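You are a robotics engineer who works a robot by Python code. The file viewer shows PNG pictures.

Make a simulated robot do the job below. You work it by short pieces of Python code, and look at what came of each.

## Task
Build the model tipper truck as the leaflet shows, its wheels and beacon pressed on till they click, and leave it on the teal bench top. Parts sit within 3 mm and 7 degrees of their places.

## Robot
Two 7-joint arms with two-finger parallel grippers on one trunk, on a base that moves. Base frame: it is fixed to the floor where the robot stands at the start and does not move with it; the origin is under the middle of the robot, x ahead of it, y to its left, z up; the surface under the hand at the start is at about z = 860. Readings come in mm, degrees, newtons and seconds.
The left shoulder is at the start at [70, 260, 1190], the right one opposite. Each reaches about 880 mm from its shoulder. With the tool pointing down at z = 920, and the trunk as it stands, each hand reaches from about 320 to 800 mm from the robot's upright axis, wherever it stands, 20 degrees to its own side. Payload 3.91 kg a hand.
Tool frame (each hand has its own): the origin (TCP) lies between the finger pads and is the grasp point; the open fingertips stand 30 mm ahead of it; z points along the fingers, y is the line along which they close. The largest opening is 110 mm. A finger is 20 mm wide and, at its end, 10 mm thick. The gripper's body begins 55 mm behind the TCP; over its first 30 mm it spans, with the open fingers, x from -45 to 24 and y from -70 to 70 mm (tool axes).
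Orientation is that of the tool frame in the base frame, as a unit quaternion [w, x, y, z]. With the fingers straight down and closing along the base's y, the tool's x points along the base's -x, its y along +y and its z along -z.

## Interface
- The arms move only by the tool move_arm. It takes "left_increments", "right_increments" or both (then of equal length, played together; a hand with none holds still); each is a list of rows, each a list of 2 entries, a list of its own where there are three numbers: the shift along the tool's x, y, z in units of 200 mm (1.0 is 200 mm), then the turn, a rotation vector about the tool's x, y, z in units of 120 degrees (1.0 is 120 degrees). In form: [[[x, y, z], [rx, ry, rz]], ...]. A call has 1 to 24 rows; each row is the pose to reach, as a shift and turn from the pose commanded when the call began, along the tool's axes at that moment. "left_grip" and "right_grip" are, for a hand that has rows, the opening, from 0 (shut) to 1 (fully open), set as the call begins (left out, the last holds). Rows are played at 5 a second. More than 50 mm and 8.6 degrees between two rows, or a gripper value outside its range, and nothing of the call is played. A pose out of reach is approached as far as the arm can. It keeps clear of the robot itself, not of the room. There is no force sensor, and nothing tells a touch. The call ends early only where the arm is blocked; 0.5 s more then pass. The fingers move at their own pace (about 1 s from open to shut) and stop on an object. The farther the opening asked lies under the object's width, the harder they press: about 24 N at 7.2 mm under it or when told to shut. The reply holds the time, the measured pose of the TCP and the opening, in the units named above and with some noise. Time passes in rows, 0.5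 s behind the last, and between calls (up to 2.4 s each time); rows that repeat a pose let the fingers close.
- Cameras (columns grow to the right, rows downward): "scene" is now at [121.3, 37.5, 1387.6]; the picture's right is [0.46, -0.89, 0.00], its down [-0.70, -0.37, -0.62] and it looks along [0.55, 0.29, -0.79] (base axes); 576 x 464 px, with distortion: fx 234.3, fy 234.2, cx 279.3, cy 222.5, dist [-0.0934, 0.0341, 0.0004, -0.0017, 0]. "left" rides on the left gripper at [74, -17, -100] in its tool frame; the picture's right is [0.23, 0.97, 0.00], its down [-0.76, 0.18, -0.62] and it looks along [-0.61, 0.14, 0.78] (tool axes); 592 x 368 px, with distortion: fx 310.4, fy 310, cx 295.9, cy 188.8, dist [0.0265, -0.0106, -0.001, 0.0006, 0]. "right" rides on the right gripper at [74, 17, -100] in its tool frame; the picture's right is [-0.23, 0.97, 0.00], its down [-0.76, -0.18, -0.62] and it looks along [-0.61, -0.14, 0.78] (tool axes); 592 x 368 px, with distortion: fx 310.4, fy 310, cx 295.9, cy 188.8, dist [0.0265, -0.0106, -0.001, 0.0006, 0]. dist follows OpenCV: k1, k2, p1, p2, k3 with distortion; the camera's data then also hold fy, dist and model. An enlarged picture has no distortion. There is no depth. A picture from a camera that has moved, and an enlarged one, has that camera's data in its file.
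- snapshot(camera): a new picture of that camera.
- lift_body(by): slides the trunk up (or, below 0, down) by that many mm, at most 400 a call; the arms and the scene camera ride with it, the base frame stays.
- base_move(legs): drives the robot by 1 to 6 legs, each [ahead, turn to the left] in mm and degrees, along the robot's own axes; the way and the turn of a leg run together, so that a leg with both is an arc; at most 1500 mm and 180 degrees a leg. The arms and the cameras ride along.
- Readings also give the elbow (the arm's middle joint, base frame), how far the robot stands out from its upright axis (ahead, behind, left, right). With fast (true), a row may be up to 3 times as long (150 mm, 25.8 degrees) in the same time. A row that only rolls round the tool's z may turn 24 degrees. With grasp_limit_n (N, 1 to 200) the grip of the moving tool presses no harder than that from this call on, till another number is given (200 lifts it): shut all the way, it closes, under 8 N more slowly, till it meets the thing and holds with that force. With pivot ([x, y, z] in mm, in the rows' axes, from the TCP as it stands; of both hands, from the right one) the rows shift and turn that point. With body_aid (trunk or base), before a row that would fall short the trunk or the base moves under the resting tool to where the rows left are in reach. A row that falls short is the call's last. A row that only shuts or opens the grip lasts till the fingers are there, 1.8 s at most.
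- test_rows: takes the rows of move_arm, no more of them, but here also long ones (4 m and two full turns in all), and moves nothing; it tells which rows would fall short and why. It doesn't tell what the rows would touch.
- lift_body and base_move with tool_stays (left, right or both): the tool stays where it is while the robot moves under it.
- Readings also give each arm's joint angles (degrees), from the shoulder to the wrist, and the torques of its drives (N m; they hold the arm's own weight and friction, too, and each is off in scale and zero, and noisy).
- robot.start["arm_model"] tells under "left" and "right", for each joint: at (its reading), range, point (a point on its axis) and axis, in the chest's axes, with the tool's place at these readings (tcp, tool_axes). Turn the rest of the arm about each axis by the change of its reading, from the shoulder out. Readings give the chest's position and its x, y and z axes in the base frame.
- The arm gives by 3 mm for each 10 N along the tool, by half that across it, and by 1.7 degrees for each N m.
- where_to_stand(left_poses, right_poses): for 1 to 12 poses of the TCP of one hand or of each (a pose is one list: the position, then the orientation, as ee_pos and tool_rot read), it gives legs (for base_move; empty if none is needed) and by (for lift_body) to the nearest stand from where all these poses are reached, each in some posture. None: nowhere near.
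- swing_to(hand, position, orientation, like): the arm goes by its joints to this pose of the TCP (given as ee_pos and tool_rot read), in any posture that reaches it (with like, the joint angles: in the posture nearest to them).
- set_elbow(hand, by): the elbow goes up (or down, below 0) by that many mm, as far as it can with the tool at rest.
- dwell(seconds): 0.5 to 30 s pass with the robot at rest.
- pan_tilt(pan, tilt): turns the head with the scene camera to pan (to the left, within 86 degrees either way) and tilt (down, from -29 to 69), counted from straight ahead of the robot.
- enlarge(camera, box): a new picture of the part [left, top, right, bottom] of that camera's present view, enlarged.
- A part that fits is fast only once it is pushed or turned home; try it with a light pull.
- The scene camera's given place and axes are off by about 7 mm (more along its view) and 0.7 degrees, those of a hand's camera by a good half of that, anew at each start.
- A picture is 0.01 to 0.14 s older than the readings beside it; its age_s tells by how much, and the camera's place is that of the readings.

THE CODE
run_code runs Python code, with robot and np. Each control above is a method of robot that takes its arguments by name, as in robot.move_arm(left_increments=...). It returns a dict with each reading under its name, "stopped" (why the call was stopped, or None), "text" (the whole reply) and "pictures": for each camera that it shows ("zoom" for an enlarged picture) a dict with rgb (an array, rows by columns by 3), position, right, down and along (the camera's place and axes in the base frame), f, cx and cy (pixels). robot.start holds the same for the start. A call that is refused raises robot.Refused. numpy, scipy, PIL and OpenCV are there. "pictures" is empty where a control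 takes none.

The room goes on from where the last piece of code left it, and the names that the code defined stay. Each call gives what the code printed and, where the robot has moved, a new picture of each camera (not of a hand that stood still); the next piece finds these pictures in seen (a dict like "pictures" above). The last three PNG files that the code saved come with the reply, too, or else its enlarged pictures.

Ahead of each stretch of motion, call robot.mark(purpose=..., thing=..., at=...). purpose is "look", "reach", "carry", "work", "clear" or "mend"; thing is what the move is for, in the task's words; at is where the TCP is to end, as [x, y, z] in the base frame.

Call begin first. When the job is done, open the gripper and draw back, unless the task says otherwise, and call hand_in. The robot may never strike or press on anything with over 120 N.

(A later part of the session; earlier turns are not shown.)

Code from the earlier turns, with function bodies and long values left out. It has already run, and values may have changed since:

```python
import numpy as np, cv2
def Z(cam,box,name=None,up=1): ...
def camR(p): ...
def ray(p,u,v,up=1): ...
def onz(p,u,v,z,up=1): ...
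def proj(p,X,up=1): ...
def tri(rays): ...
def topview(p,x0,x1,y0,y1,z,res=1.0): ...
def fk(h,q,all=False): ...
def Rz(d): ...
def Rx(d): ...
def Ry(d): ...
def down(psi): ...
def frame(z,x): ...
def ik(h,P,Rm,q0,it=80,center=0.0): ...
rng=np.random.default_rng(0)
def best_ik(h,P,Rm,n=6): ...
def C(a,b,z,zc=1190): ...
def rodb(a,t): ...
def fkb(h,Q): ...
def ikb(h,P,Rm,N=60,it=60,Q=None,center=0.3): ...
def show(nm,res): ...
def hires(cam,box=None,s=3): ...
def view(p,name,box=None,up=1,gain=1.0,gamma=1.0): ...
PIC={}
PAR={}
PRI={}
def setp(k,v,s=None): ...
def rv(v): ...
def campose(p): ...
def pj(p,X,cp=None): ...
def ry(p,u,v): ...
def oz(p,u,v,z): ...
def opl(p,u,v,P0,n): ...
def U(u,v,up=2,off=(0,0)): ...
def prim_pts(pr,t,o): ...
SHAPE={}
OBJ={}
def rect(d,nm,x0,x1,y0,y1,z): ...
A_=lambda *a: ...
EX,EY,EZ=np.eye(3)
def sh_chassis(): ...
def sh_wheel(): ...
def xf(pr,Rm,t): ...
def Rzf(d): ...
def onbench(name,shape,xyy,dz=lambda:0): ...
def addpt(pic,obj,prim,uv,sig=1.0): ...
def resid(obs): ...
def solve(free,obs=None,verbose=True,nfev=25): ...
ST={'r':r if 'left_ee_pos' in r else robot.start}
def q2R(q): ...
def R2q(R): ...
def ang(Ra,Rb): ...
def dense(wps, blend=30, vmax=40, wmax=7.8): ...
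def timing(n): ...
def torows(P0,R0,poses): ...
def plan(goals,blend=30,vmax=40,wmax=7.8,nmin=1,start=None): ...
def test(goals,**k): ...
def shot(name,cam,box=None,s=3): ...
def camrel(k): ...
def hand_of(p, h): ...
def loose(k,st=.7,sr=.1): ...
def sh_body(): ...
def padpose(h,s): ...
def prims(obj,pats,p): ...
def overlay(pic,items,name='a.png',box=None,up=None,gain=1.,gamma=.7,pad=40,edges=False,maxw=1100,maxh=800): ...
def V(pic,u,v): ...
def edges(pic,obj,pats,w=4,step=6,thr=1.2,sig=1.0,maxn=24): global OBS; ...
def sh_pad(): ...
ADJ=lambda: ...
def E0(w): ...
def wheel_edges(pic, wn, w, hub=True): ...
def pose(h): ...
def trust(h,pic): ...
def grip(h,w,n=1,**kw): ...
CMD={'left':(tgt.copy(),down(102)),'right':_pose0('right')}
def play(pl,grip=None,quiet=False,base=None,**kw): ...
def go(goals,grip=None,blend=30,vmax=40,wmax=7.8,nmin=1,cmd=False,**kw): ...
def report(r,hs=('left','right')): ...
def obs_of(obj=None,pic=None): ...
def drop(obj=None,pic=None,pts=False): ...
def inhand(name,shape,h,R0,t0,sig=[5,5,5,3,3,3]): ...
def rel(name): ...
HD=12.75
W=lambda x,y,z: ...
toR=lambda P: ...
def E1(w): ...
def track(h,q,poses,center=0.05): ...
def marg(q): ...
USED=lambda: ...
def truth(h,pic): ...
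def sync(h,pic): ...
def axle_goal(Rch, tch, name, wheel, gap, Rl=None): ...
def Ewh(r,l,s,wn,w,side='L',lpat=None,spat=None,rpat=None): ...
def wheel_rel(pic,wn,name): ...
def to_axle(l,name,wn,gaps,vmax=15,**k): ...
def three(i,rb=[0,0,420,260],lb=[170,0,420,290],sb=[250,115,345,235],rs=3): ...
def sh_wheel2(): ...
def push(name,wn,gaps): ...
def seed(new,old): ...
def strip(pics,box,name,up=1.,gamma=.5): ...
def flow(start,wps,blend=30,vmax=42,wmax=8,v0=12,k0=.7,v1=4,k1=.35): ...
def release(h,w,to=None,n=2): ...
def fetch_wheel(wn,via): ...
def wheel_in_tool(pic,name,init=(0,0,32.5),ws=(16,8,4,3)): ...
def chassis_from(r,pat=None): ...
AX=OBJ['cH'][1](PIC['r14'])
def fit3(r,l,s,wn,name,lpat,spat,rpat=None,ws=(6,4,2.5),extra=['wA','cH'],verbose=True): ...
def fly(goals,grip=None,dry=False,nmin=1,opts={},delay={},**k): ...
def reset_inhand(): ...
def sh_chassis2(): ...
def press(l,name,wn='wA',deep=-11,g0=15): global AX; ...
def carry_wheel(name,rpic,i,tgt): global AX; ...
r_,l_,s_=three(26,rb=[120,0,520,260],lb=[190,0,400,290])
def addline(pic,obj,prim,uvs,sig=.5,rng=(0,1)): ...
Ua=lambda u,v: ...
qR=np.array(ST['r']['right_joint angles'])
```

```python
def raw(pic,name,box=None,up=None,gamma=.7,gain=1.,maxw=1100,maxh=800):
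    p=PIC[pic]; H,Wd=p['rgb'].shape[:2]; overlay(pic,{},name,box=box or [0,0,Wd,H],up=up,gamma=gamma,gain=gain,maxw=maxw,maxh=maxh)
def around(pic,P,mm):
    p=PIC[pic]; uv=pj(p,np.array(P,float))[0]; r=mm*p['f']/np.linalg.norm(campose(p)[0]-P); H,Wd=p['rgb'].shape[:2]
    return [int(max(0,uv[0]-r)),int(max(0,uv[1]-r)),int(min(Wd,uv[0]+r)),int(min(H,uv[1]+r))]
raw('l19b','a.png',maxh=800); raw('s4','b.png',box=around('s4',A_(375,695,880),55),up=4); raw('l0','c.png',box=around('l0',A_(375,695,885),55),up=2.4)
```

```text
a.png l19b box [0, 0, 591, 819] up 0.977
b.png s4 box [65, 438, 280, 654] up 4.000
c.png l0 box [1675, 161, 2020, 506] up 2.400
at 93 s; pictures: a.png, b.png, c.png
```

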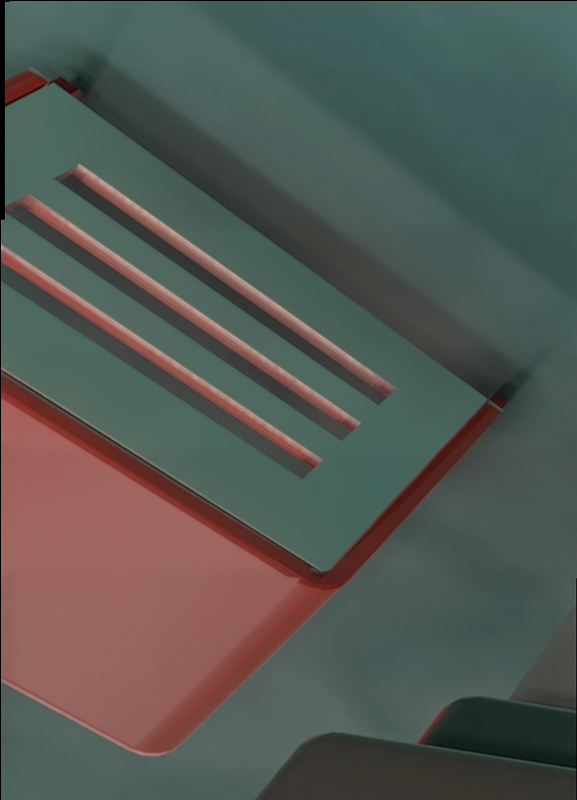

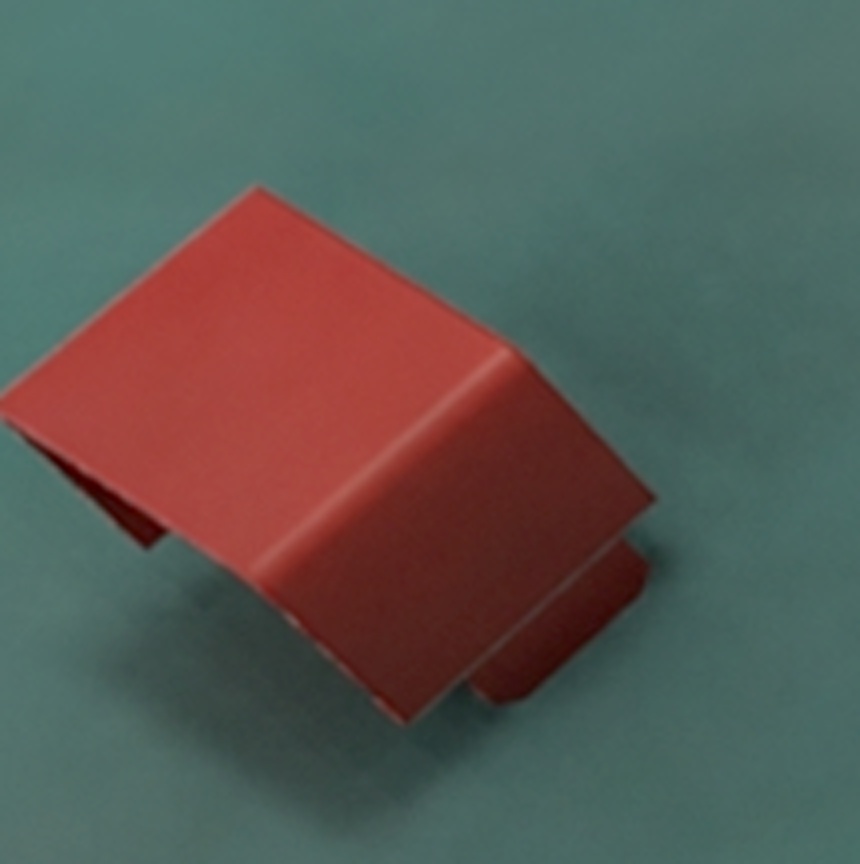

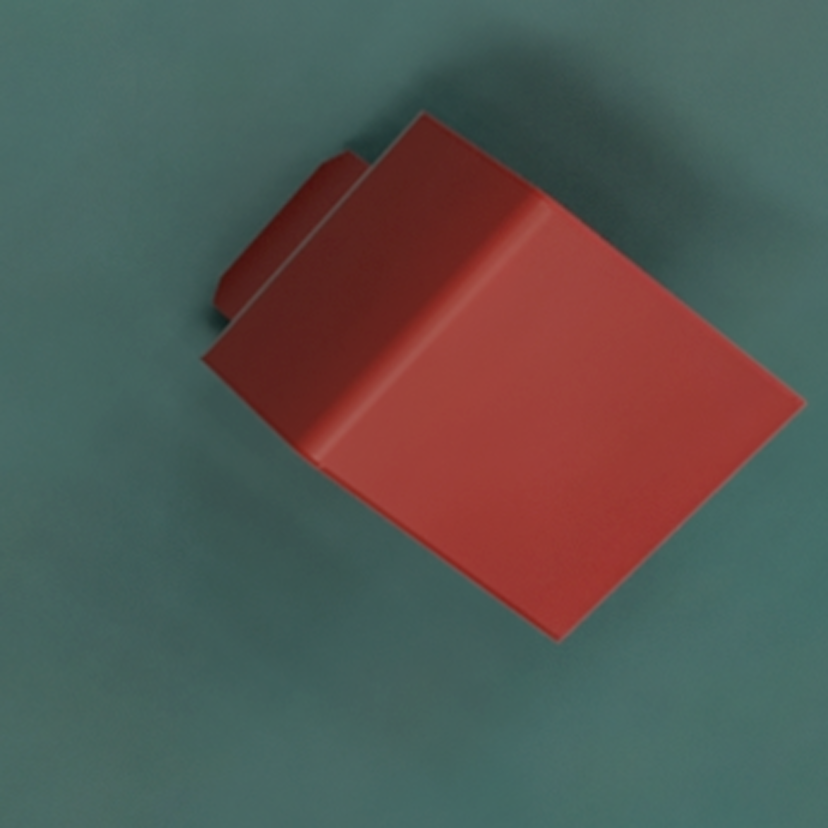

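```python
def boxshape(key):
    def f():
        L,Wd,H,tl,th,ty,tx=PAR[key]; d={}; r=.7
        for s,n in [(1,'L'),(-1,'R')]:
            for e,m in [(1,'F'),(-1,'B')]:
                d['b'+m+n]=('p',A_(e*L/2,s*Wd/2,0)); d['t'+m+n]=('p',A_(e*L/2,s*(Wd/2-r),H-r)); d['v'+m+n]=('s',A_(e*L/2,s*Wd/2,0),A_(e*L/2,s*Wd/2,H-3))
                d['iv'+m+n]=('s',A_(e*L/2,s*(Wd/2-1.4),0),A_(e*L/2,s*(Wd/2-1.4),H-3))
                d['tabt'+m+n]=('p',A_(tx+e*tl/2,s*ty,0)); d['tabb'+m+n]=('p',A_(tx+e*(tl/2-1),s*ty,-th+1))
                d['tabv'+m+n]=('s',A_(tx+e*tl/2,s*ty,-1),A_(tx+e*tl/2,s*ty,-th+2.5))
            d['bot'+n]=('s',A_(-L/2,s*Wd/2,0),A_(L/2,s*Wd/2,0)); d['top'+n]=('s',A_(-L/2,s*(Wd/2-r),H-r),A_(L/2,s*(Wd/2-r),H-r))
            d['tabe'+n]=('s',A_(tx-tl/2+2.5,s*ty,-th),A_(tx+tl/2-2.5,s*ty,-th))
        for e,m in [(1,'F'),(-1,'B')]:
            d['top'+m]=('s',A_(e*L/2,-Wd/2+3,H),A_(e*L/2,Wd/2-3,H)); d['bot'+m]=('s',A_(e*L/2,-Wd/2+2,0),A_(e*L/2,Wd/2-2,0))
        if key=='cab':
            sx,sh,sr=PAR['stud']; d['stud']=('p',A_(sx,0,H+sh)); d['studc']=('c',A_(sx,0,H+sh),EX,EY,sr*.7); d['studb']=('c',A_(sx,0,H),EX,EY,sr)
            for sd in (1,-1): d['stud'+'+-'[sd<0]]=('l',A_(sx,0,H+1.5),A_(sx,0,H+sh-1.5),sr,sd)
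        return d
    return f
setp('bon',[34,44,34,20,10,21.6,0],[5,5,5,2,3,.5,1]); SHAPE['bon']=boxshape('bon')
setp('cab',[48,60,62,26,10,29.6,0],[5,5,5,2,3,.5,1]); setp('stud',[0,8,3],[2,3,.5]); SHAPE['cab']=boxshape('cab')
onbench('bon0','bon',[375,695,-28],lambda:PAR['bon'][4]); onbench('cab0','cab',[468,31,140],lambda:PAR['cab'][4])
for k,uv in dict(bBR=(404,724),bFR=(657,497),tBR=(258,577),tFR=(514,349),tFL=(258,186),tBL=(0,410),tabtBR=(467,679),tabtFR=(621,536),tabbBR=(508,703),tabbFR=(648,580)).items(): addpt('s4','bon0',k,V('s4',*uv),.7)
for k,uv in dict(bFR=(202,359),bBR=(422,112),tFR=(315,465),tBR=(548,195),tFL=(559,641),tBL=(806,403),tabtFR=(230,322),tabtBR=(370,162),tabbFR=(214,298),tabbBR=(342,152)).items(): addpt('l0','bon0',k,V('l0',*uv),1)
for k,uv in dict(bFR=(505,405),tFR=(332,587),tBR=(160,753),bFL=(32,68)).items(): addpt('l19b','bon0',k,V('l19b',*uv),3)
solve(['bon','bon0','adj_l19'],obs_of('bon0')+obs_of(pic='l19 l19b',obj='w2'))
for pic,d_ in [('pd',dict(stud=(567,336),tFR=(342,248),tBR=(634,198),tBL=(782,492),tFL=(472,549),bFL=(396,745),bFR=(276,450),bBL=(679,691),tabtFL=(461,734),tabtBL=(607,707),tabbFL=(456,750))),
               ('pb',dict(stud=(603,440),tFR=(856,405),tBR=(628,656),tBL=(339,432),tFL=(557,140),bFL=(525,62),bFR=(786,297),bBL=(342,319)))]:
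    for k,uv in d_.items(): addpt(pic,'cab0',k,U(*uv),1.5)
solve(['cab','stud','cab0'],obs_of('cab0'))
overlay('l0',{'bon0':'v?R botR top? tab[ve]*R'},'a.png',maxh=450); overlay('s4',{'cab0':'v?? bot[FL] top? tab[ve]*L stud*'},'b.png',maxh=600); overlay('l19b',{'bon0':'vF? botF top? tab[ve]*'},'c.png',maxh=500)
```

```text
bon [31.71 42.5  29.68 20.36  7.88 22.14  0.79] +- [0.14 0.18 0.2  0.18 0.27 0.2  0.12]
bon0 [370.3  703.49 -17.15] +- [0.11 0.22 0.16]
adj_l19 [ 1.57 -0.05  1.77 -0.08  0.09  0.06] +- [0.53 0.46 0.62 0.11 0.11 0.11]
med px {'s4': 0.53, 'l0': 0.76, 'l19b': 1.78}
cab [50.16 59.38 61.96 25.77  8.94 29.65  0.41] +- [0.27 0.29 0.54 0.62 0.63 0.29 0.35]
stud [0.41 8.3  3.  ] +- [0.39 0.81 0.5 ]
cab0 [468.34  30.68 129.1 ] +- [0.29 0.13 0.19]
med px {'pd': 0.57, 'pb': 0.8}
a.png l0 box [1719, 168, 2049, 467] up 1.505
b.png s4 box [1636, 478, 1984, 804] up 1.840
c.png l19b box [0, 29, 564, 814] up 0.637
at 93 s; pictures: a.png, b.png, c.png
```

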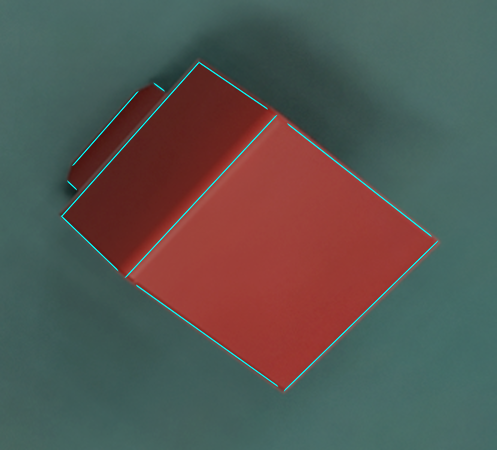

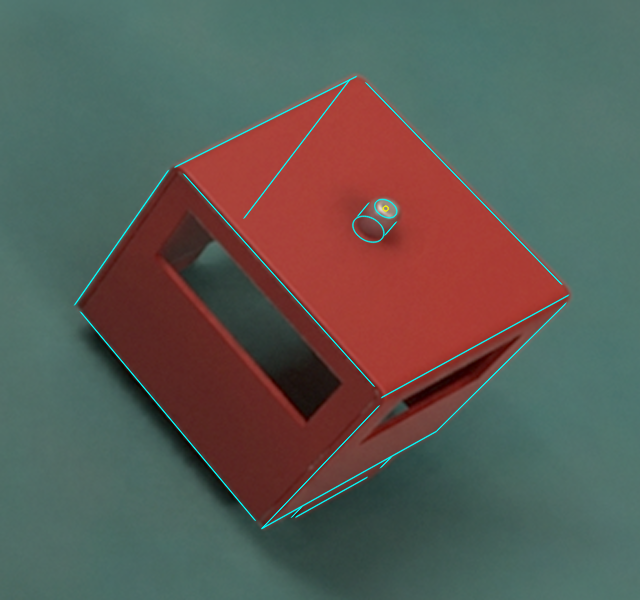

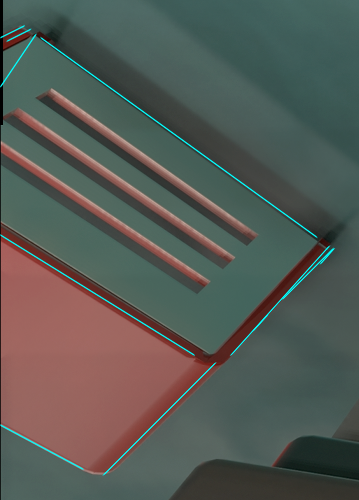

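```python
robot.mark(purpose='clear',thing='wheel',at=axle_goal(*AX,'FR','wA',60)[0].tolist())
release('left',76,axle_goal(*AX,'FR','wA',0),3)
def tool_for(Ro,to,held):
    Rw,tw=rel(held); Rt=Ro@Rw.T; return to-Rt@tw,Rt
ZD=PAR['zb'][0]+46.0; PHI=HD+196
Pset,Rset=tool_for(Rz(PHI),W(505,-18,ZD+0.3),'cH')
Rb,tb=OBJ['bon0'][1](); gB=tb+[0,0,40]; gBR=down(PAR['bon0'][2]+180)
robot.mark(purpose='carry',thing='chassis',at=Pset.tolist())
fly({'left':[axle_goal(*AX,'FR','wA',90),(gB+[20,-40,120],down(HD+95)),(gB+[0,0,45],gBR)],'right':[(Pset+[0,0,45],Rset),(Pset,Rset)]},grip={'left':72},delay={'right':4},blend=45,opts={'right':dict(v1=1.5,k1=.25,blend=20),'left':dict(v1=8,k1=.4)})
shot('l29','left',[150,20,450,250],3); loose('l29',1.1,.12); shot('s29','scene',[245,190,345,290],6); loose('s29',1.1,.12)
overlay('l29',{'bon0':'v?? bot[BLR] top? tab[ve]*','left+':'tip','left-':'tip'},'a.png',maxh=600)
raw('s29','b.png',maxh=700)
```

```text
left [ 482.9  317.2 1044.9] z [0.287, -0.761, -0.581] psi 20.6 w 76.0 q [96, 34, -98, 122, -29, -3, 5] el [319, 738, 1225]
  miss left [ 0.27 -0.    2.68] [ 0.11  0.13 -0.02] tq [18.88, -0.21, 8.68, 0.05, 1.81, -0.04, -0.06]
23 rows: every row is in reach
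left [371.1 702.4 953. ] z [-0.008, 0.001, -1.0] psi 163.0 w 71.9 q [119, 56, -127, 118, -72, 9, 118] el [181, 821, 1285]
right [524.9 307.7 906.2] z [0.0, -0.008, -1.0] psi -151.7 w 69.8 q [100, 0, -110, 90, -70, 10, 164] el [514, 85, 1243]
  miss left [ 0.8  -1.09  1.07] [0.07 0.45 0.12] tq [15.09, -6.65, 7.26, -0.62, -0.02, -0.05, 0.01]
  miss right [0.74 0.04 1.17] [ 0.05  0.07 -0.31] tq [22.03, 1.83, 11.79, -2.87, 0.01, 0.01, 0.14]
a.png l29 box [164, 103, 693, 502] up 1.504
b.png s29 box [0, 0, 616, 607] up 1.153
at 99 s; pictures: scene, right, left, a.png, b.png
```

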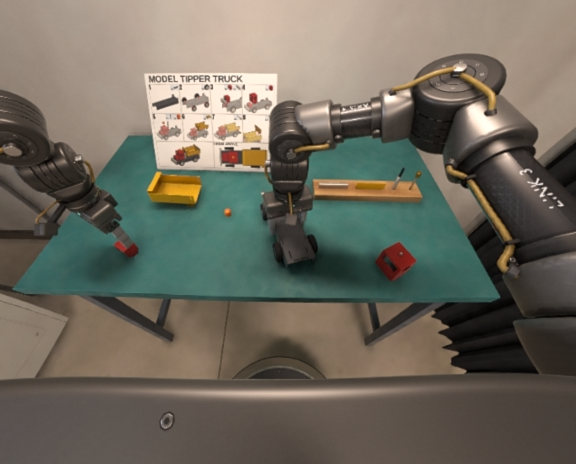

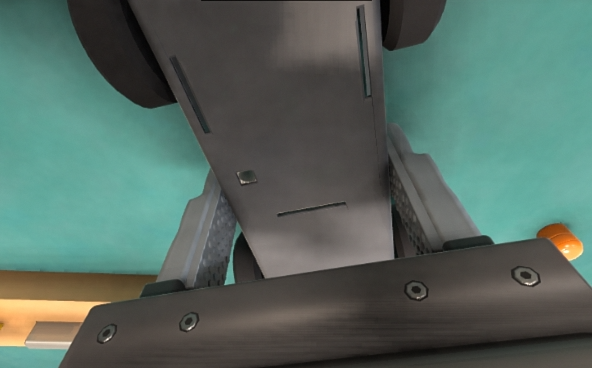

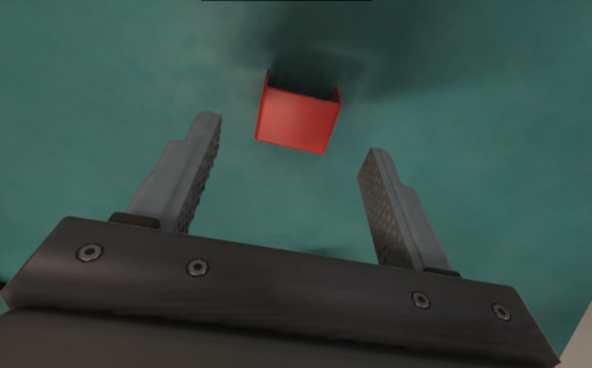

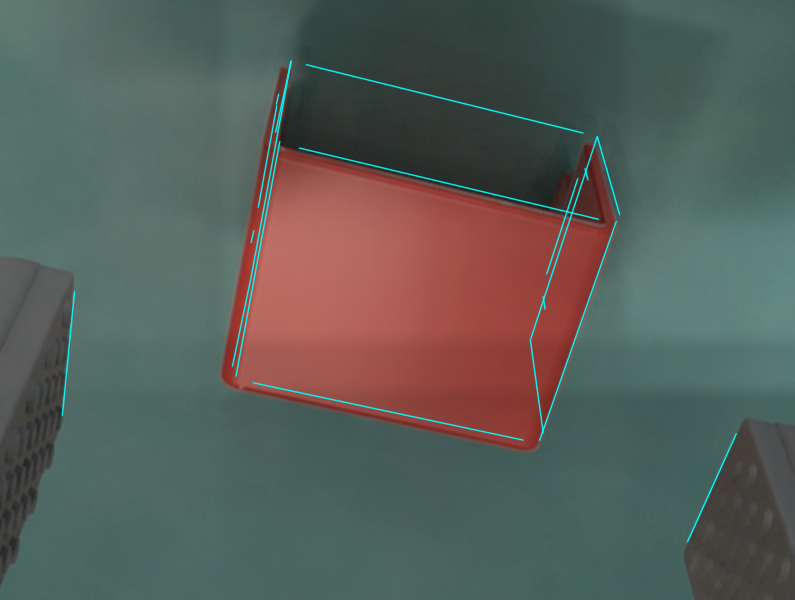

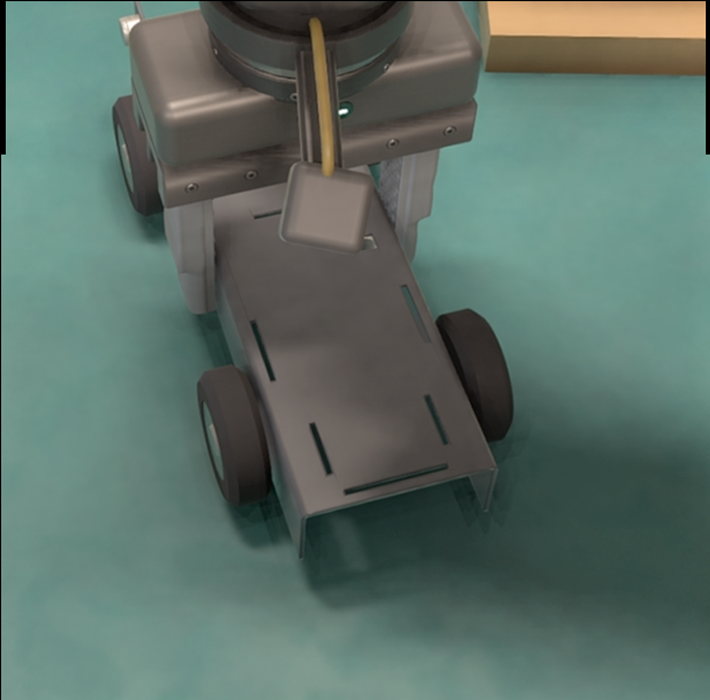

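```python
for k,uv in dict(bBL=(282,67),bBR=(590,143),tFL=(223,381),tFR=(537,449),tBR=(610,224)).items():
    addpt('l29','bon0',k.replace('L','x').replace('R','L').replace('x','R') if False else k,V('l29',*uv),2)
print({k:pj(PIC['l29'],v[1])[0] for (k,_),v in prims('bon0','bB?',PIC['l29']).items()}, V('l29',282,67))
```

```text
{'bBL': array([560.67, 193.28]), 'bBR': array([357.1 , 143.06])} (351.3625, 147.3875)
at 99 s; pictures: none, as the robot has not moved
```

```python
drop('bon0','l29')
for k,uv in dict(bBR=(282,67),bBL=(590,143),tFR=(223,381),tFL=(537,449),tBL=(610,224)).items(): addpt('l29','bon0',k,V('l29',*uv),2)
solve(['adj_l29','bon0','bon'],obs_of('bon0'),False)
for w in (3,2.5):
    edges('l29','bon0','top? vB? ivBR',w); edges('l0','bon0','v?R botR top[FBL] tab[ve]*R',w); edges('s4','bon0','v?R botR top[FBL] tab[ve]*R',w*.8)
    solve(['adj_l29','adj_l19','bon0','bon'],obs_of('bon0'),w<3)
overlay('l29',{'bon0':'vB? top? tab[ve]*L'},'a.png',maxh=500,edges=True)
sync('left','l29'); Rb,tb=OBJ['bon0'][1](); gB=tb+[0,0,40]; gBR=down(PAR['bon0'][2]+180)
robot.mark(purpose='reach',thing='bonnet',at=gB.tolist())
fly({'left':[(gB+[0,0,30],gBR),(gB,gBR)],'right':[(Pset-[0,0,1.8],Rset)]},v0=6,v1=4,k1=.2,blend=10)
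play({'left':[CMD['left']]*6,'right':[CMD['right']]*6},{'left':0,'right':92},base=dict(CMD))
```

```text
adj_l29 [ 0.18 -0.74  2.    0.12  0.09  0.07] +- [0.37 0.35 0.33 0.11 0.11 0.09]
adj_l19 [ 2.25  0.48  1.02 -0.05  0.07  0.03] +- [0.54 0.42 0.67 0.11 0.11 0.11]
bon0 [370.13 703.27 -17.4 ] +- [0.06 0.14 0.09]
bon [32.13 42.95 29.61 20.09  8.43 22.2   0.96] +- [0.06 0.11 0.16 0.18 0.21 0.15 0.1 ]
med px {'s4': 0.3, 'l0': 0.14, 'l19b': 1.84, 'l29': 0.23}
a.png l29 box [273, 103, 615, 442] up 1.475
l29 true-cmd [ 2.53 -1.87 -1.73] [0.13 0.5  0.14] true-ee [ 1.74 -0.77 -2.8 ]
7 rows: every row is in reach
left [366.8 705.1 909.9] z [0.003, -0.007, -1.0] psi 162.5 w 71.9 q [113, 57, -127, 117, -69, 3, 117] el [182, 827, 1260]
right [525.1 307.7 906. ] z [0.001, -0.004, -1.0] psi -151.6 w 69.8 q [100, 1, -110, 90, -70, 10, 164] el [514, 84, 1243]
  miss left [-3.33  1.83  2.42] [-0.37 -0.17 -0.09] tq [16.03, -4.98, 6.82, -0.35, 0.08, 0.01, -0.01]
  miss right [0.94 0.04 2.77] [ 0.3   0.02 -0.31] tq [20.43, 1.12, 10.41, -2.82, 0.1, -0.23, 0.2]
left [366.2 704.2 911.2] z [0.001, -0.008, -1.0] psi 162.5 w 42.6 q [113, 57, -127, 117, -69, 3, 116] el [183, 828, 1259]
right [524.2 307.4 904.4] z [0.001, -0.012, -1.0] psi -151.5 w 91.6 q [100, 0, -110, 90, -70, 10, 164] el [514, 82, 1246]
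  miss left [-3.93  0.93  3.72] [-0.47 -0.04 -0.09] tq [15.74, -5.16, 6.96, -0.28, 0.04, 0.01, -0.06]
  miss right [ 0.04 -0.26  1.17] [-0.18  0.01 -0.17] tq [21.59, 1.6, 10.99, -3.16, -0.17, -0.04, 0.06]
at 102 s; pictures: scene, right, left, a.png
```

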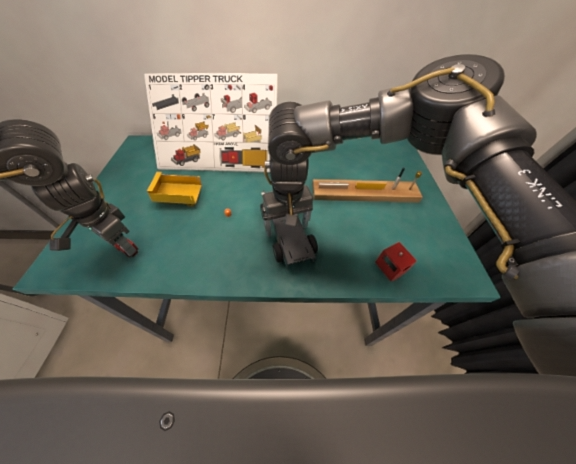

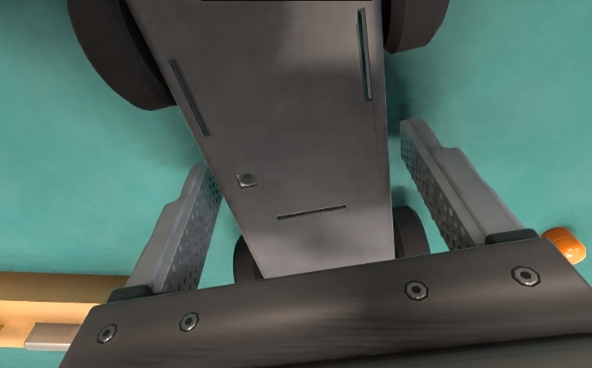

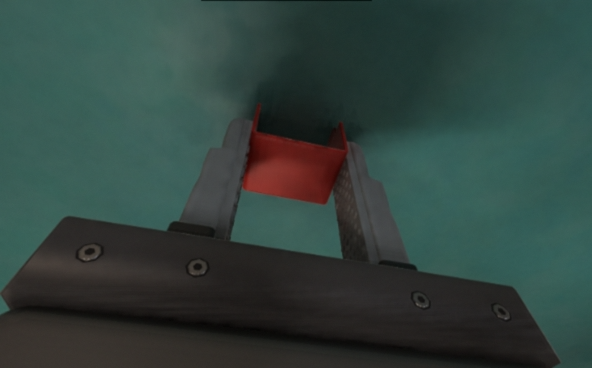

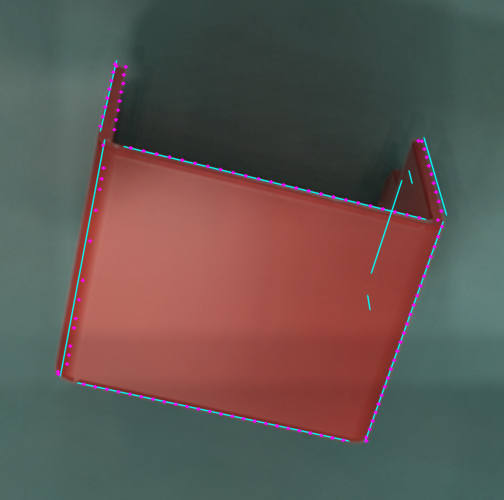

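```python
shot('s30','scene',[305,160,430,215],6); loose('s30',1.1,.12)
raw('s30','a.png',maxw=1400,gamma=.8)
raw('r4','b.png',box=[60,560,800,900],maxw=1300,gamma=.8)
```

```text
a.png s30 box [0, 0, 790, 491] up 1.629
b.png r4 box [60, 560, 800, 900] up 1.757
at 102 s; pictures: a.png, b.png
```

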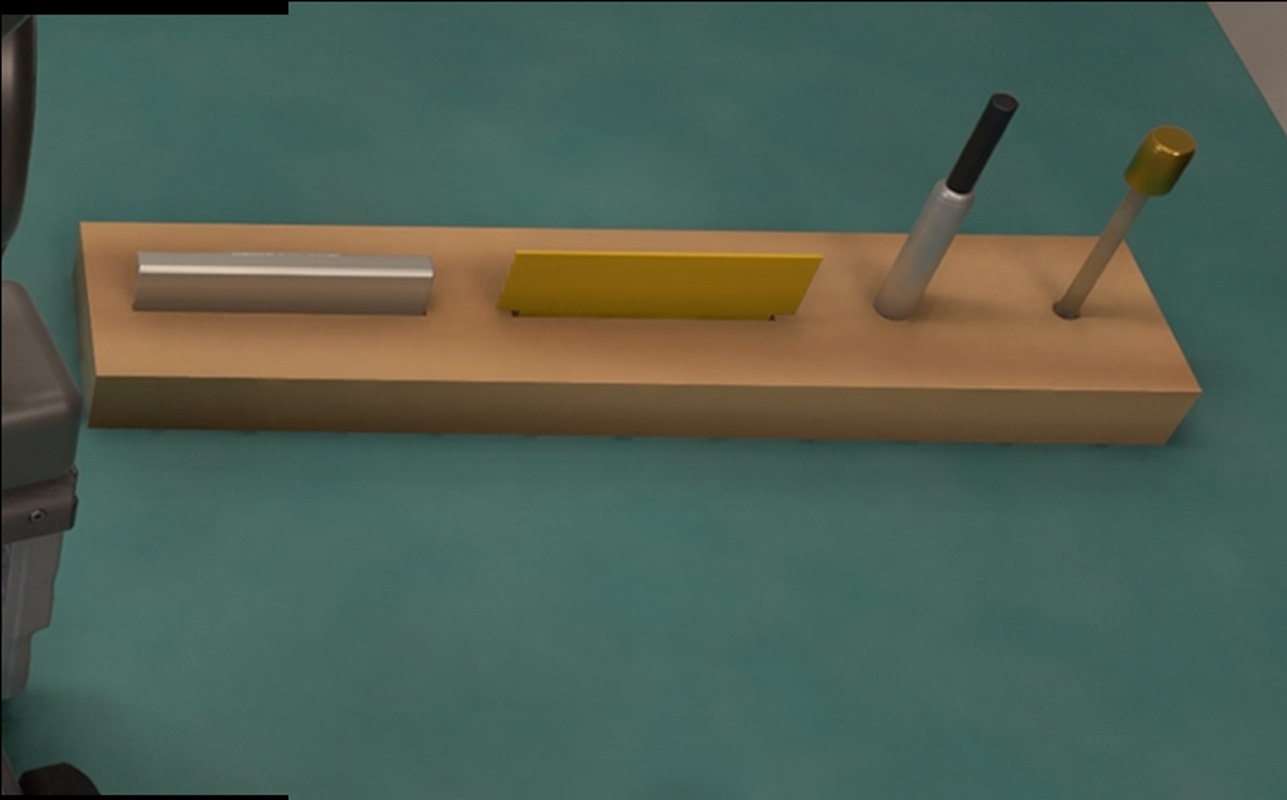

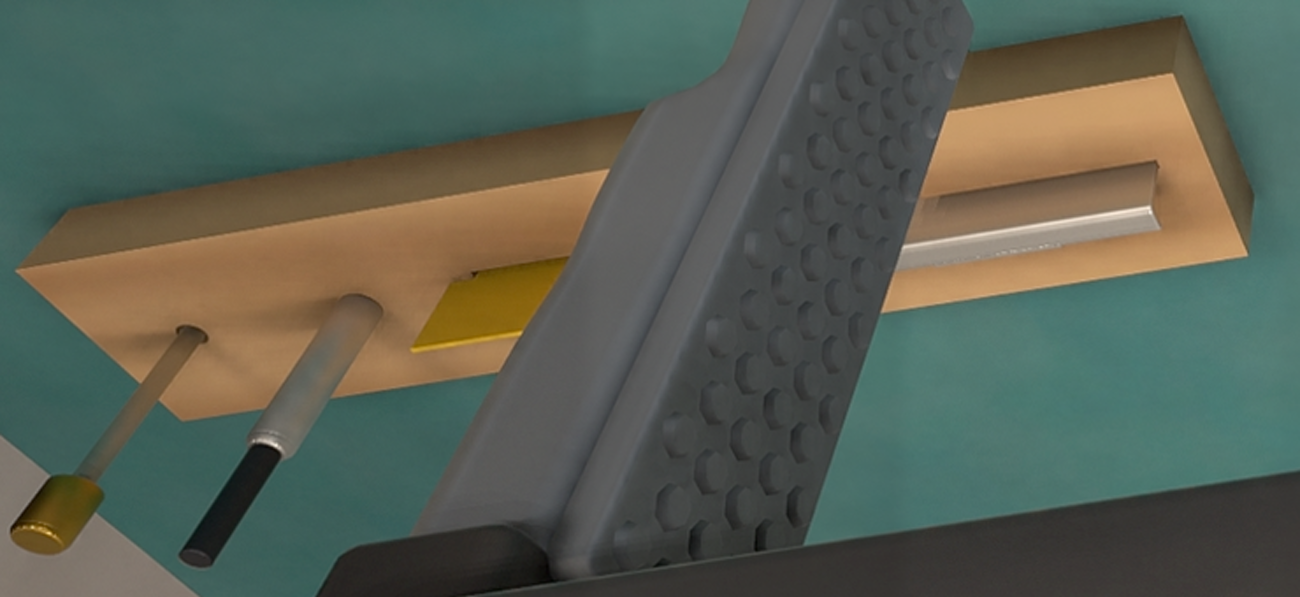

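```python
def sh_rack():
    D,L,H=PAR['rack']; d={}
    for e,m in [(1,'F'),(-1,'B')]:
        for s,n in [(1,'L'),(-1,'R')]: d['t'+m+n]=('p',A_(e*D/2,s*L/2,H)); d['b'+m+n]=('p',A_(e*D/2,s*L/2,0))
        d['top'+m]=('s',A_(e*D/2,-L/2,H),A_(e*D/2,L/2,H))
    for s,n in [(1,'L'),(-1,'R')]: d['top'+n]=('s',A_(-D/2,s*L/2,H),A_(D/2,s*L/2,H))
    return d
def sh_bum():
    L,w,hp,hv,tl,th,tx=PAR['bum']; d={}
    for s,n in [(1,'L'),(-1,'R')]:
        d['tB'+n]=('p',A_(-w,s*L/2,0)); d['tF'+n]=('p',A_(-.7,s*L/2,-.7)); d['r'+n]=('p',A_(0,s*L/2,-hv)); d['b'+n]=('p',A_(0,s*L/2,-hp))
        d['end'+n]=('s',A_(-w,s*L/2,0),A_(-2.5,s*L/2,0)); d['v'+n]=('s',A_(0,s*L/2,-2.5),A_(0,s*L/2,-hp)); d['iv'+n]=('s',A_(-1.4,s*L/2,-2.5),A_(-1.4,s*L/2,-hp))
        d['rear'+n]=('s',A_(-w,s*(tl/2+1),0),A_(-w,s*L/2,0)); d['tabv'+n]=('s',A_(-tx,s*tl/2,-3),A_(-tx,s*tl/2,-th+2)); d['tabt'+n]=('p',A_(-w,s*tl/2,0)); d['tabb'+n]=('p',A_(-tx,s*(tl/2-1),-th+1))
    d['bot']=('s',A_(0,-L/2,-hp),A_(0,L/2,-hp)); d['ibot']=('s',A_(-1.4,-L/2,-hp),A_(-1.4,L/2,-hp)); d['fold']=('s',A_(-.7,-L/2,-.7),A_(-.7,L/2,-.7)); d['tabe']=('s',A_(-tx,-tl/2+2,-th),A_(-tx,tl/2-2,-th))
    return d
def sh_gate():
    L,h1,L2,h2,t=PAR['gate']; d={}
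    for e,m in [(1,'F'),(-1,'B')]:
        x=e*t/2; d['top'+m]=('s',A_(x,-L/2,0),A_(x,L/2,0)); d['bot'+m]=('s',A_(x,-L2/2,-h2),A_(x,L2/2,-h2))
        for s,n in [(1,'L'),(-1,'R')]:
            d['t'+m+n]=('p',A_(x,s*L/2,0)); d['s'+m+n]=('p',A_(x,s*L/2,-h1)); d['b'+m+n]=('p',A_(x,s*L2/2,-h2))
            d['v'+m+n]=('s',A_(x,s*L/2,0),A_(x,s*L/2,-h1)); d['w'+m+n]=('s',A_(x,s*L2/2,-h1),A_(x,s*L2/2,-h2)); d['sh'+m+n]=('s',A_(x,s*L2/2,-h1),A_(x,s*L/2,-h1))
    return d
def cylp(d,nm,z0,z1,r):
    for sd in (1,-1): d[nm+'+-'[sd<0]]=('l',A_(0,0,z0),A_(0,0,z1),r,sd)
    d[nm+'0']=('c',A_(0,0,z0),EX,EY,r); d[nm+'1']=('c',A_(0,0,z1),EX,EY,r)
def sh_stack():
    r1,h1,r2,h2,r0,h0=PAR['stack']; d={'top':('p',A_(0,0,h2)),'mid':('p',A_(0,0,h1)),'o':('p',A_(0,0,0)),'tip':('p',A_(0,0,-h0))}
    cylp(d,'muf',0,h1-1.5,r1); cylp(d,'pipe',h1+1,h2,r2); cylp(d,'peg',-h0,0,r0); return d
def sh_pin():
    r1,h1,r0,L=PAR['pin']; d={'top':('p',A_(0,0,h1)),'o':('p',A_(0,0,0)),'tip':('p',A_(0,0,-L)),'rack':('p',A_(0,0,-PAR['pin_h'][0]))}
    cylp(d,'head',0.5,h1-1.5,r1); cylp(d,'shaft',-L+1.5,0,r0); return d
for k,f,v,s in [('rack',sh_rack,[60,345,25],9),('bum',sh_bum,[90,8.5,26,16,36,11,8.5],[5,2,5,5,1,3,2]),('gate',sh_gate,[96,22,82,38,1.4],[5,5,5,5,.2]),('stack',sh_stack,[6,55,4,88,3,10],[2,9,2,9,.5,3]),('pin',sh_pin,[7.5,17,3,82],[2,5,1,9])]:
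    SHAPE[k]=f; setp(k,v,s)
setp('pin_h',[58],9); setp('gate_h',[23],9)
onbench('rack0','rack',[735,95,191.5]); RH=lambda:PAR['rack'][2]
onbench('bum0','bum',[712,205,191.5],lambda:RH()+PAR['bum'][3]); onbench('gate0','gate',[737,90,191.5],lambda:RH()+PAR['gate_h'][0])
onbench('stack0','stack',[755,10],RH); onbench('pin0','pin',[765,-45],lambda:RH()+PAR['pin_h'][0])
def pts(pic,obj,sig=1,conv=None,**kw):
    for k,uv in kw.items(): addpt(pic,obj,k,conv(*uv) if conv else V(pic,*uv),sig)
pts('s30','rack0',bFR=(90,427),tFR=(96,376),tBR=(80,222),tFL=(1201,392),bFL=(1165,443))
pts('r4','rack0',bFR=(1182,17),tFR=(1171,74),tBR=(1248,255),tFL=(17,270),bFL=(68,210),tBL=(183,421))
pts('s30','bum0',tBR=(138,252),tBL=(431,257),rR=(133,309),rL=(424,314),tFR=(138,270),tFL=(433,275),tabtR=(232,253),tabtL=(340,254))
pts('r4','bum0',rR=(1155,161),tBR=(1160,229),tFR=(1151,209),tabtR=(1060,246))
pts('s30','gate0',tFR=(516,254),tFL=(822,257),sFR=(498,309),sFL=(795,313))
pts('r4','gate0',tFL=(412,349),sFL=(451,282))
pts('s30','stack0',top=(1004,102),mid=(956,187),o=(893,304)); pts('r4','stack0',top=(197,558),mid=(272,445),o=(355,314))
pts('s30','pin0',top=(1174,140),rack=(1067,310),o=(1149,176)); pts('r4','pin0',top=(38,540),rack=(191,335),o=(75,496))
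PIC['l6b']['_v']=([0,0],1.)
pts('l6b','rack0',1.5,bFR=(272,11),tFR=(322,55),tBR=(629,138)); pts('l6b','bum0',1.5,rR=(408,152),tFR=(455,190),tBR=(493,201),rL=(174,485),tBL=(236,534),tabtR=(405,319),tabtL=(304,449))
pts('l6b','gate0',1.5,tFR=(166,623),sFR=(132,551))
RK=['rack','bum','gate','stack','pin','pin_h','gate_h','rack0','bum0','gate0','stack0','pin0']
solve(RK+['adj_s30','adj_l6'],obs_of('rack0 bum0 gate0 stack0 pin0'))
for k in ['bum0','gate0','stack0','pin0']: print(k,toR(OBJ[k][1]()[1]))
```

```text
rack [ 70.09 341.11  23.43] +- [0.36 0.42 0.33]
bum [92.12  9.28 26.   16.56 35.76 11.    8.5 ] +- [0.3  0.27 5.   0.32 0.35 3.   2.  ]
gate [94.1  24.05 82.   38.    1.4 ] +- [0.48 0.4  5.   5.   0.2 ]
stack [ 6.   47.03  4.   80.46  3.   10.  ] +- [2.   0.49 2.   0.44 0.5  3.  ]
pin [ 7.5  14.04  3.   82.  ] +- [2.   0.47 1.   9.  ]
pin_h [54.47] +- [0.46]
gate_h [25.83] +- [0.79]
rack0 [731.51  87.49 191.57] +- [0.35 0.24 0.07]
bum0 [703.53 194.99 191.44] +- [0.47 0.24 0.2 ]
gate0 [727.83  81.58 191.93] +- [0.94 0.56 0.3 ]
stack0 [750.83   2.82] +- [0.6  0.46]
pin0 [760.36 -50.44] +- [0.6  0.52]
adj_s30 [-0.73  0.39 -2.54  0.03  0.12  0.01] +- [0.83 0.89 0.81 0.07 0.06 0.06]
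adj_l6 [ 0.18  0.79  0.64 -0.05  0.03  0.03] +- [0.62 0.57 0.68 0.1  0.1  0.1 ]
med px {'s30': 0.49, 'r4': 0.54, 'l6b': 0.81}
bum0 [ 653.82 -168.25  899.05]
gate0 [ 652.49 -284.23  908.32]
stack0 [ 657.54 -366.12  882.49]
pin0 [ 655.08 -420.17  936.95]
at 102 s; pictures: none, as the robot has not moved
```

```python
setp('deck',[46.0],[.4]); onbench('tr','chassis',[*W(505,-18,0)[:2],PHI],lambda:PAR['deck'][0])
RB180=np.diag([-1.,1,-1])   # part's front toward the tool's -x (camera at its rear)
inhand('bonH','bon','left',RB180,[0,0,41],[3,.3,3,.3,1,.3])
def seat(part):
    R_,t_=OBJ['tr'][1]()
    loc={'bon':A_(PAR['ch_bon'][0]-PAR['bon'][6],0,0),'cab':A_(PAR['ch_cab'][0]-PAR['cab'][6],0,0)}[part]
    return R_,R_@loc+t_
Rs,ts=seat('bon'); pB=tool_for(Rs,ts+[0,0,26],'bonH')
Rb,tb=OBJ['bum0'][1](); gU=Rb@A_(-4.6,0,-14.3+30)+tb; gUR=down(PAR['bum0'][2]+180)
Pr,Rr=CMD['right']
robot.mark(purpose='carry',thing='bonnet',at=tool_for(Rs,ts,'bonH')[0].tolist())
Pl,Rl=CMD['left']
fly({'right':[(Pr+[0,0,85],Rr),(Pr*.4+gU*.6+[0,0,95],down(HD+280)),(gU+[0,0,45],gUR)],'left':[(Pl+[0,0,90],Rl),(pB[0]+[0,0,50],pB[1]),pB]},grip={'right':101},delay={'left':3},blend=40,v1=5,k1=.35)
shot('l31','left',[170,0,430,260],4); loose('l31',1.1,.12); shot('s31','scene',[250,185,345,285],6); loose('s31',1.1,.12); PIC['s31']['with_left']='l31'
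shot('r31','right',[110,40,500,260],3); loose('r31',1.1,.12)
overlay('l31',{'bonH':'vB? top? tab[ve]*L','tr':'bon?_? cab?_? top[LR]:0.6:1 front'},'a.png',maxh=800)
overlay('s31',{'bonH':'vF? top? botF tab[ve]*R botR','tr':'bon?_? cab?_? bum_? front xs_? lug[ct]i?'},'b.png',maxh=800)
overlay('r31',{'bum0':'end? rear? fold tab*','right+':'tip','right-':'tip'},'c.png',maxh=500)
```

```text
26 rows: every row is in reach
right [707.9 194.7 960.7] z [0.006, 0.001, -1.0] psi 11.3 w 100.7 q [107, 6, -130, 60, -64, 33, -32] el [515, 46, 1286]
left [438.  263.5 977.7] z [0.005, -0.005, -1.0] psi 29.0 w 42.6 q [116, -8, -110, 106, -60, 18, 40] el [388, 479, 1343]
  miss right [-0.14 -1.21  0.95] [ 0.03 -0.34 -0.19] tq [24.39, 1.2, 8.56, -5.21, -0.05, -0.18, 0.21]
  miss left [-3.22  0.89  5.65] [-0.28 -0.31  0.21] tq [18.39, 4.03, 6.35, -2.64, 0.04, 0.06, -0.05]
a.png l31 box [245, 0, 947, 843] up 0.949
b.png s31 box [44, 0, 434, 519] up 1.541
c.png r31 box [235, 167, 934, 488] up 1.558
at 108 s; pictures: scene, right, left, a.png, b.png, c.png
```

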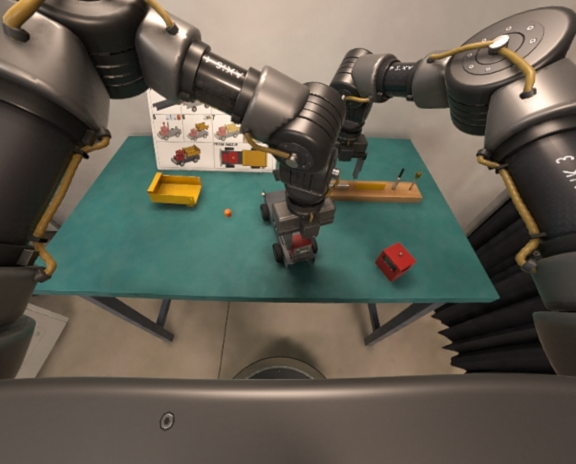

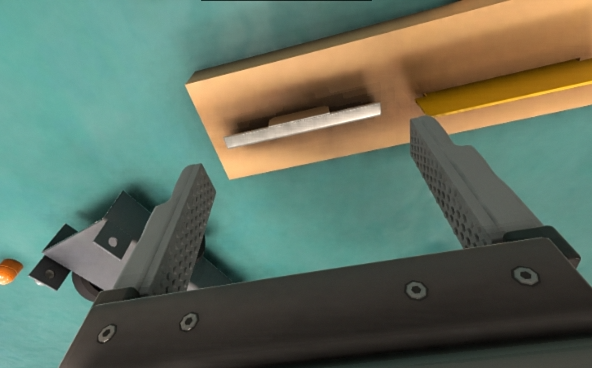

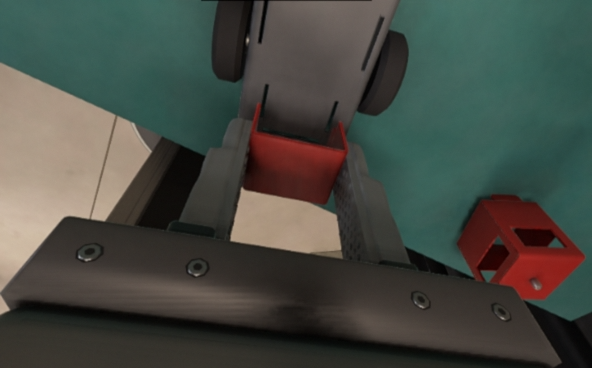

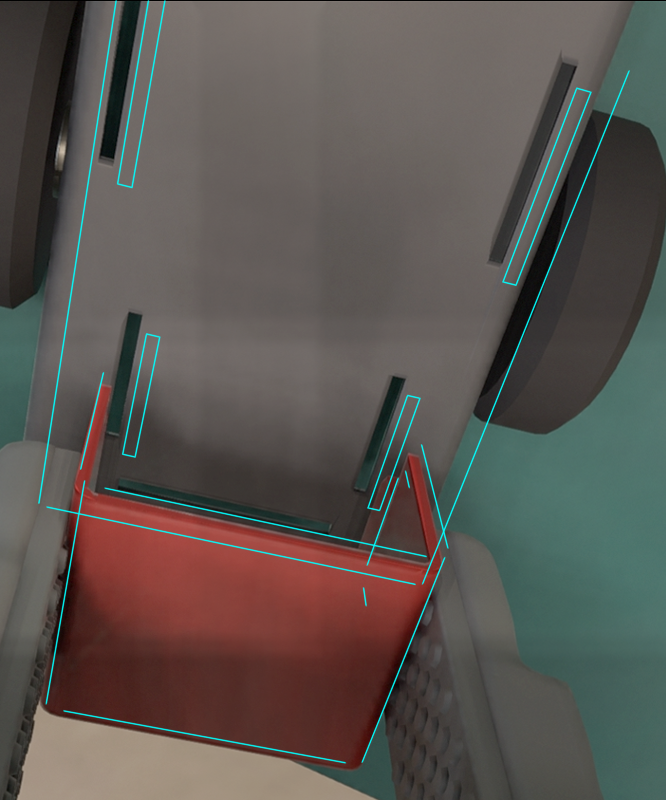

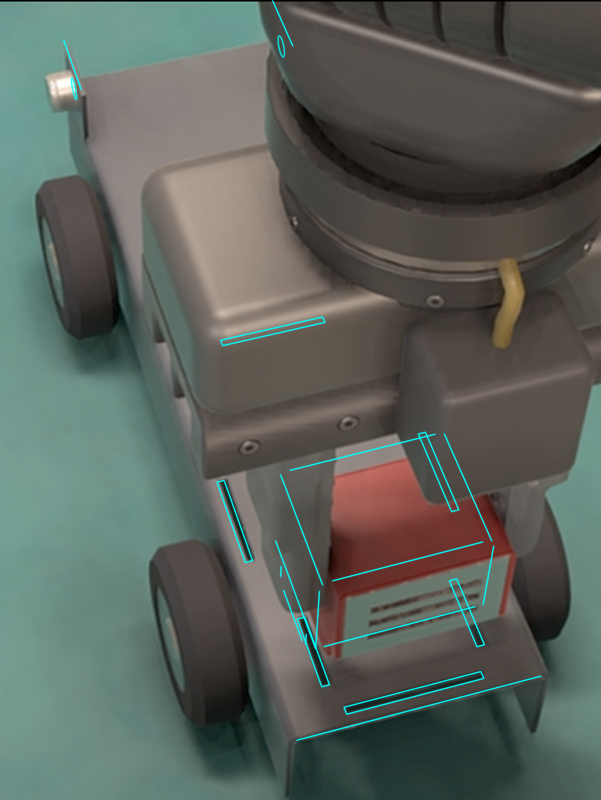

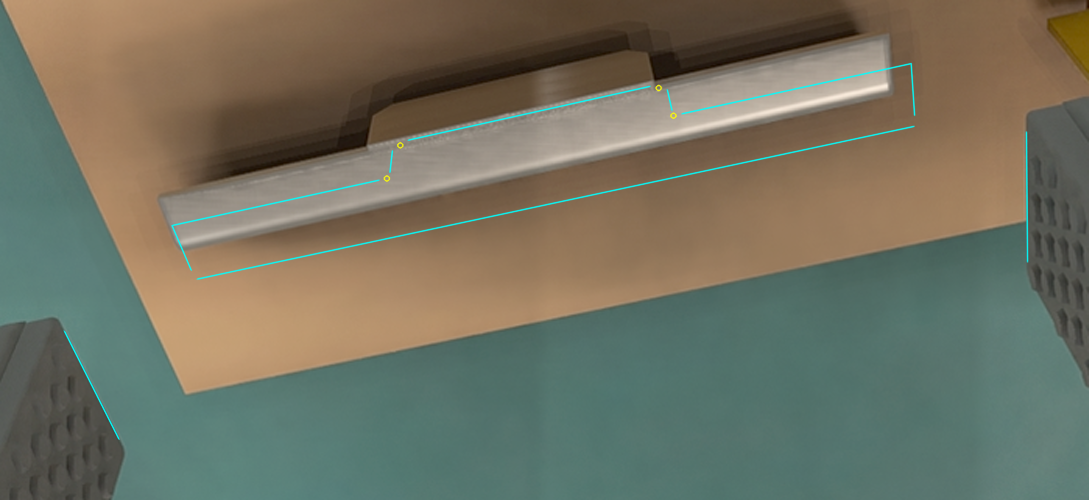

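```python
shot('l31c','left',[440,180,592,310],4)['adj']='adj_l31'
pts('l31','tr',2,cabL=(533,163),bonL=(379,433),bonR=(124,374))
pts('l31','bonH',2,bBR=(103,384),bBL=(418,456),tBL=(438,565),tFL=(358,768),tFR=(45,708),tBR=(78,487))
pts('s31','bonH',1,tFR=(337,590),tFL=(516,551),bFR=(335,657))
edges('s31','tr','bum_? front cabR_? lugtiR',3)
PRI['adj_l31']=(np.zeros(6),A_(2,2,2,.15,.15,.15))
FB=['tr','bonH','adj_l31','adj_s31']; solve(FB+['bon'],obs_of('tr bonH'),False)
for w in (4,2.5):
    edges('l31','tr','bon?_? cabL_? cabR_[rlf] topL:0.55:0.65 topR:0.62:0.85',w); edges('s31','tr','bum_? front cabR_? lugtiR vFR vFL',2.5)
    edges('l31','bonH','top[FB] vB? ivB?',w); edges('s31','bonH','topF vFL',2.5)
    solve(FB+['bon'],obs_of('tr bonH'),w<3)
overlay('l31',{'bonH':'vB? top? tab[ve]*L botL','tr':'bon?_? cab?_? top[LR]:0.6:1 front'},'a.png',maxh=1000,edges=True,box=[260,280,780,840])
overlay('s31',{'bonH':'vF? top? botF tab[ve]*R botR','tr':'bon?_? cab?_? bum_? front vF?'},'b.png',maxh=700,edges=True)
```

```text
tr [525.83 309.49 208.56] +- [1.28 1.26 0.1 ]
bonH [-1.39 -0.17 39.67 -0.37  0.37 -0.13] +- [0.18 0.07 0.45 0.12 0.26 0.11]
adj_l31 [ 1.84  1.98  1.54 -0.02  0.06 -0.05] +- [1.26 1.   0.8  0.11 0.12 0.11]
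adj_s31 [-0.87  0.12  0.78  0.03 -0.05  0.01] +- [0.99 0.93 0.93 0.1  0.1  0.1 ]
bon [32.78 42.81 27.47 20.   10.   21.6   0.  ] +- [0.11 0.11 0.4  2.   3.   0.5  1.  ]
med px {'l31': 0.32, 's31': 0.32}
a.png l31 box [260, 280, 780, 840] up 1.786
b.png s31 box [145, 239, 439, 557] up 2.201
at 108 s; pictures: a.png, b.png
```

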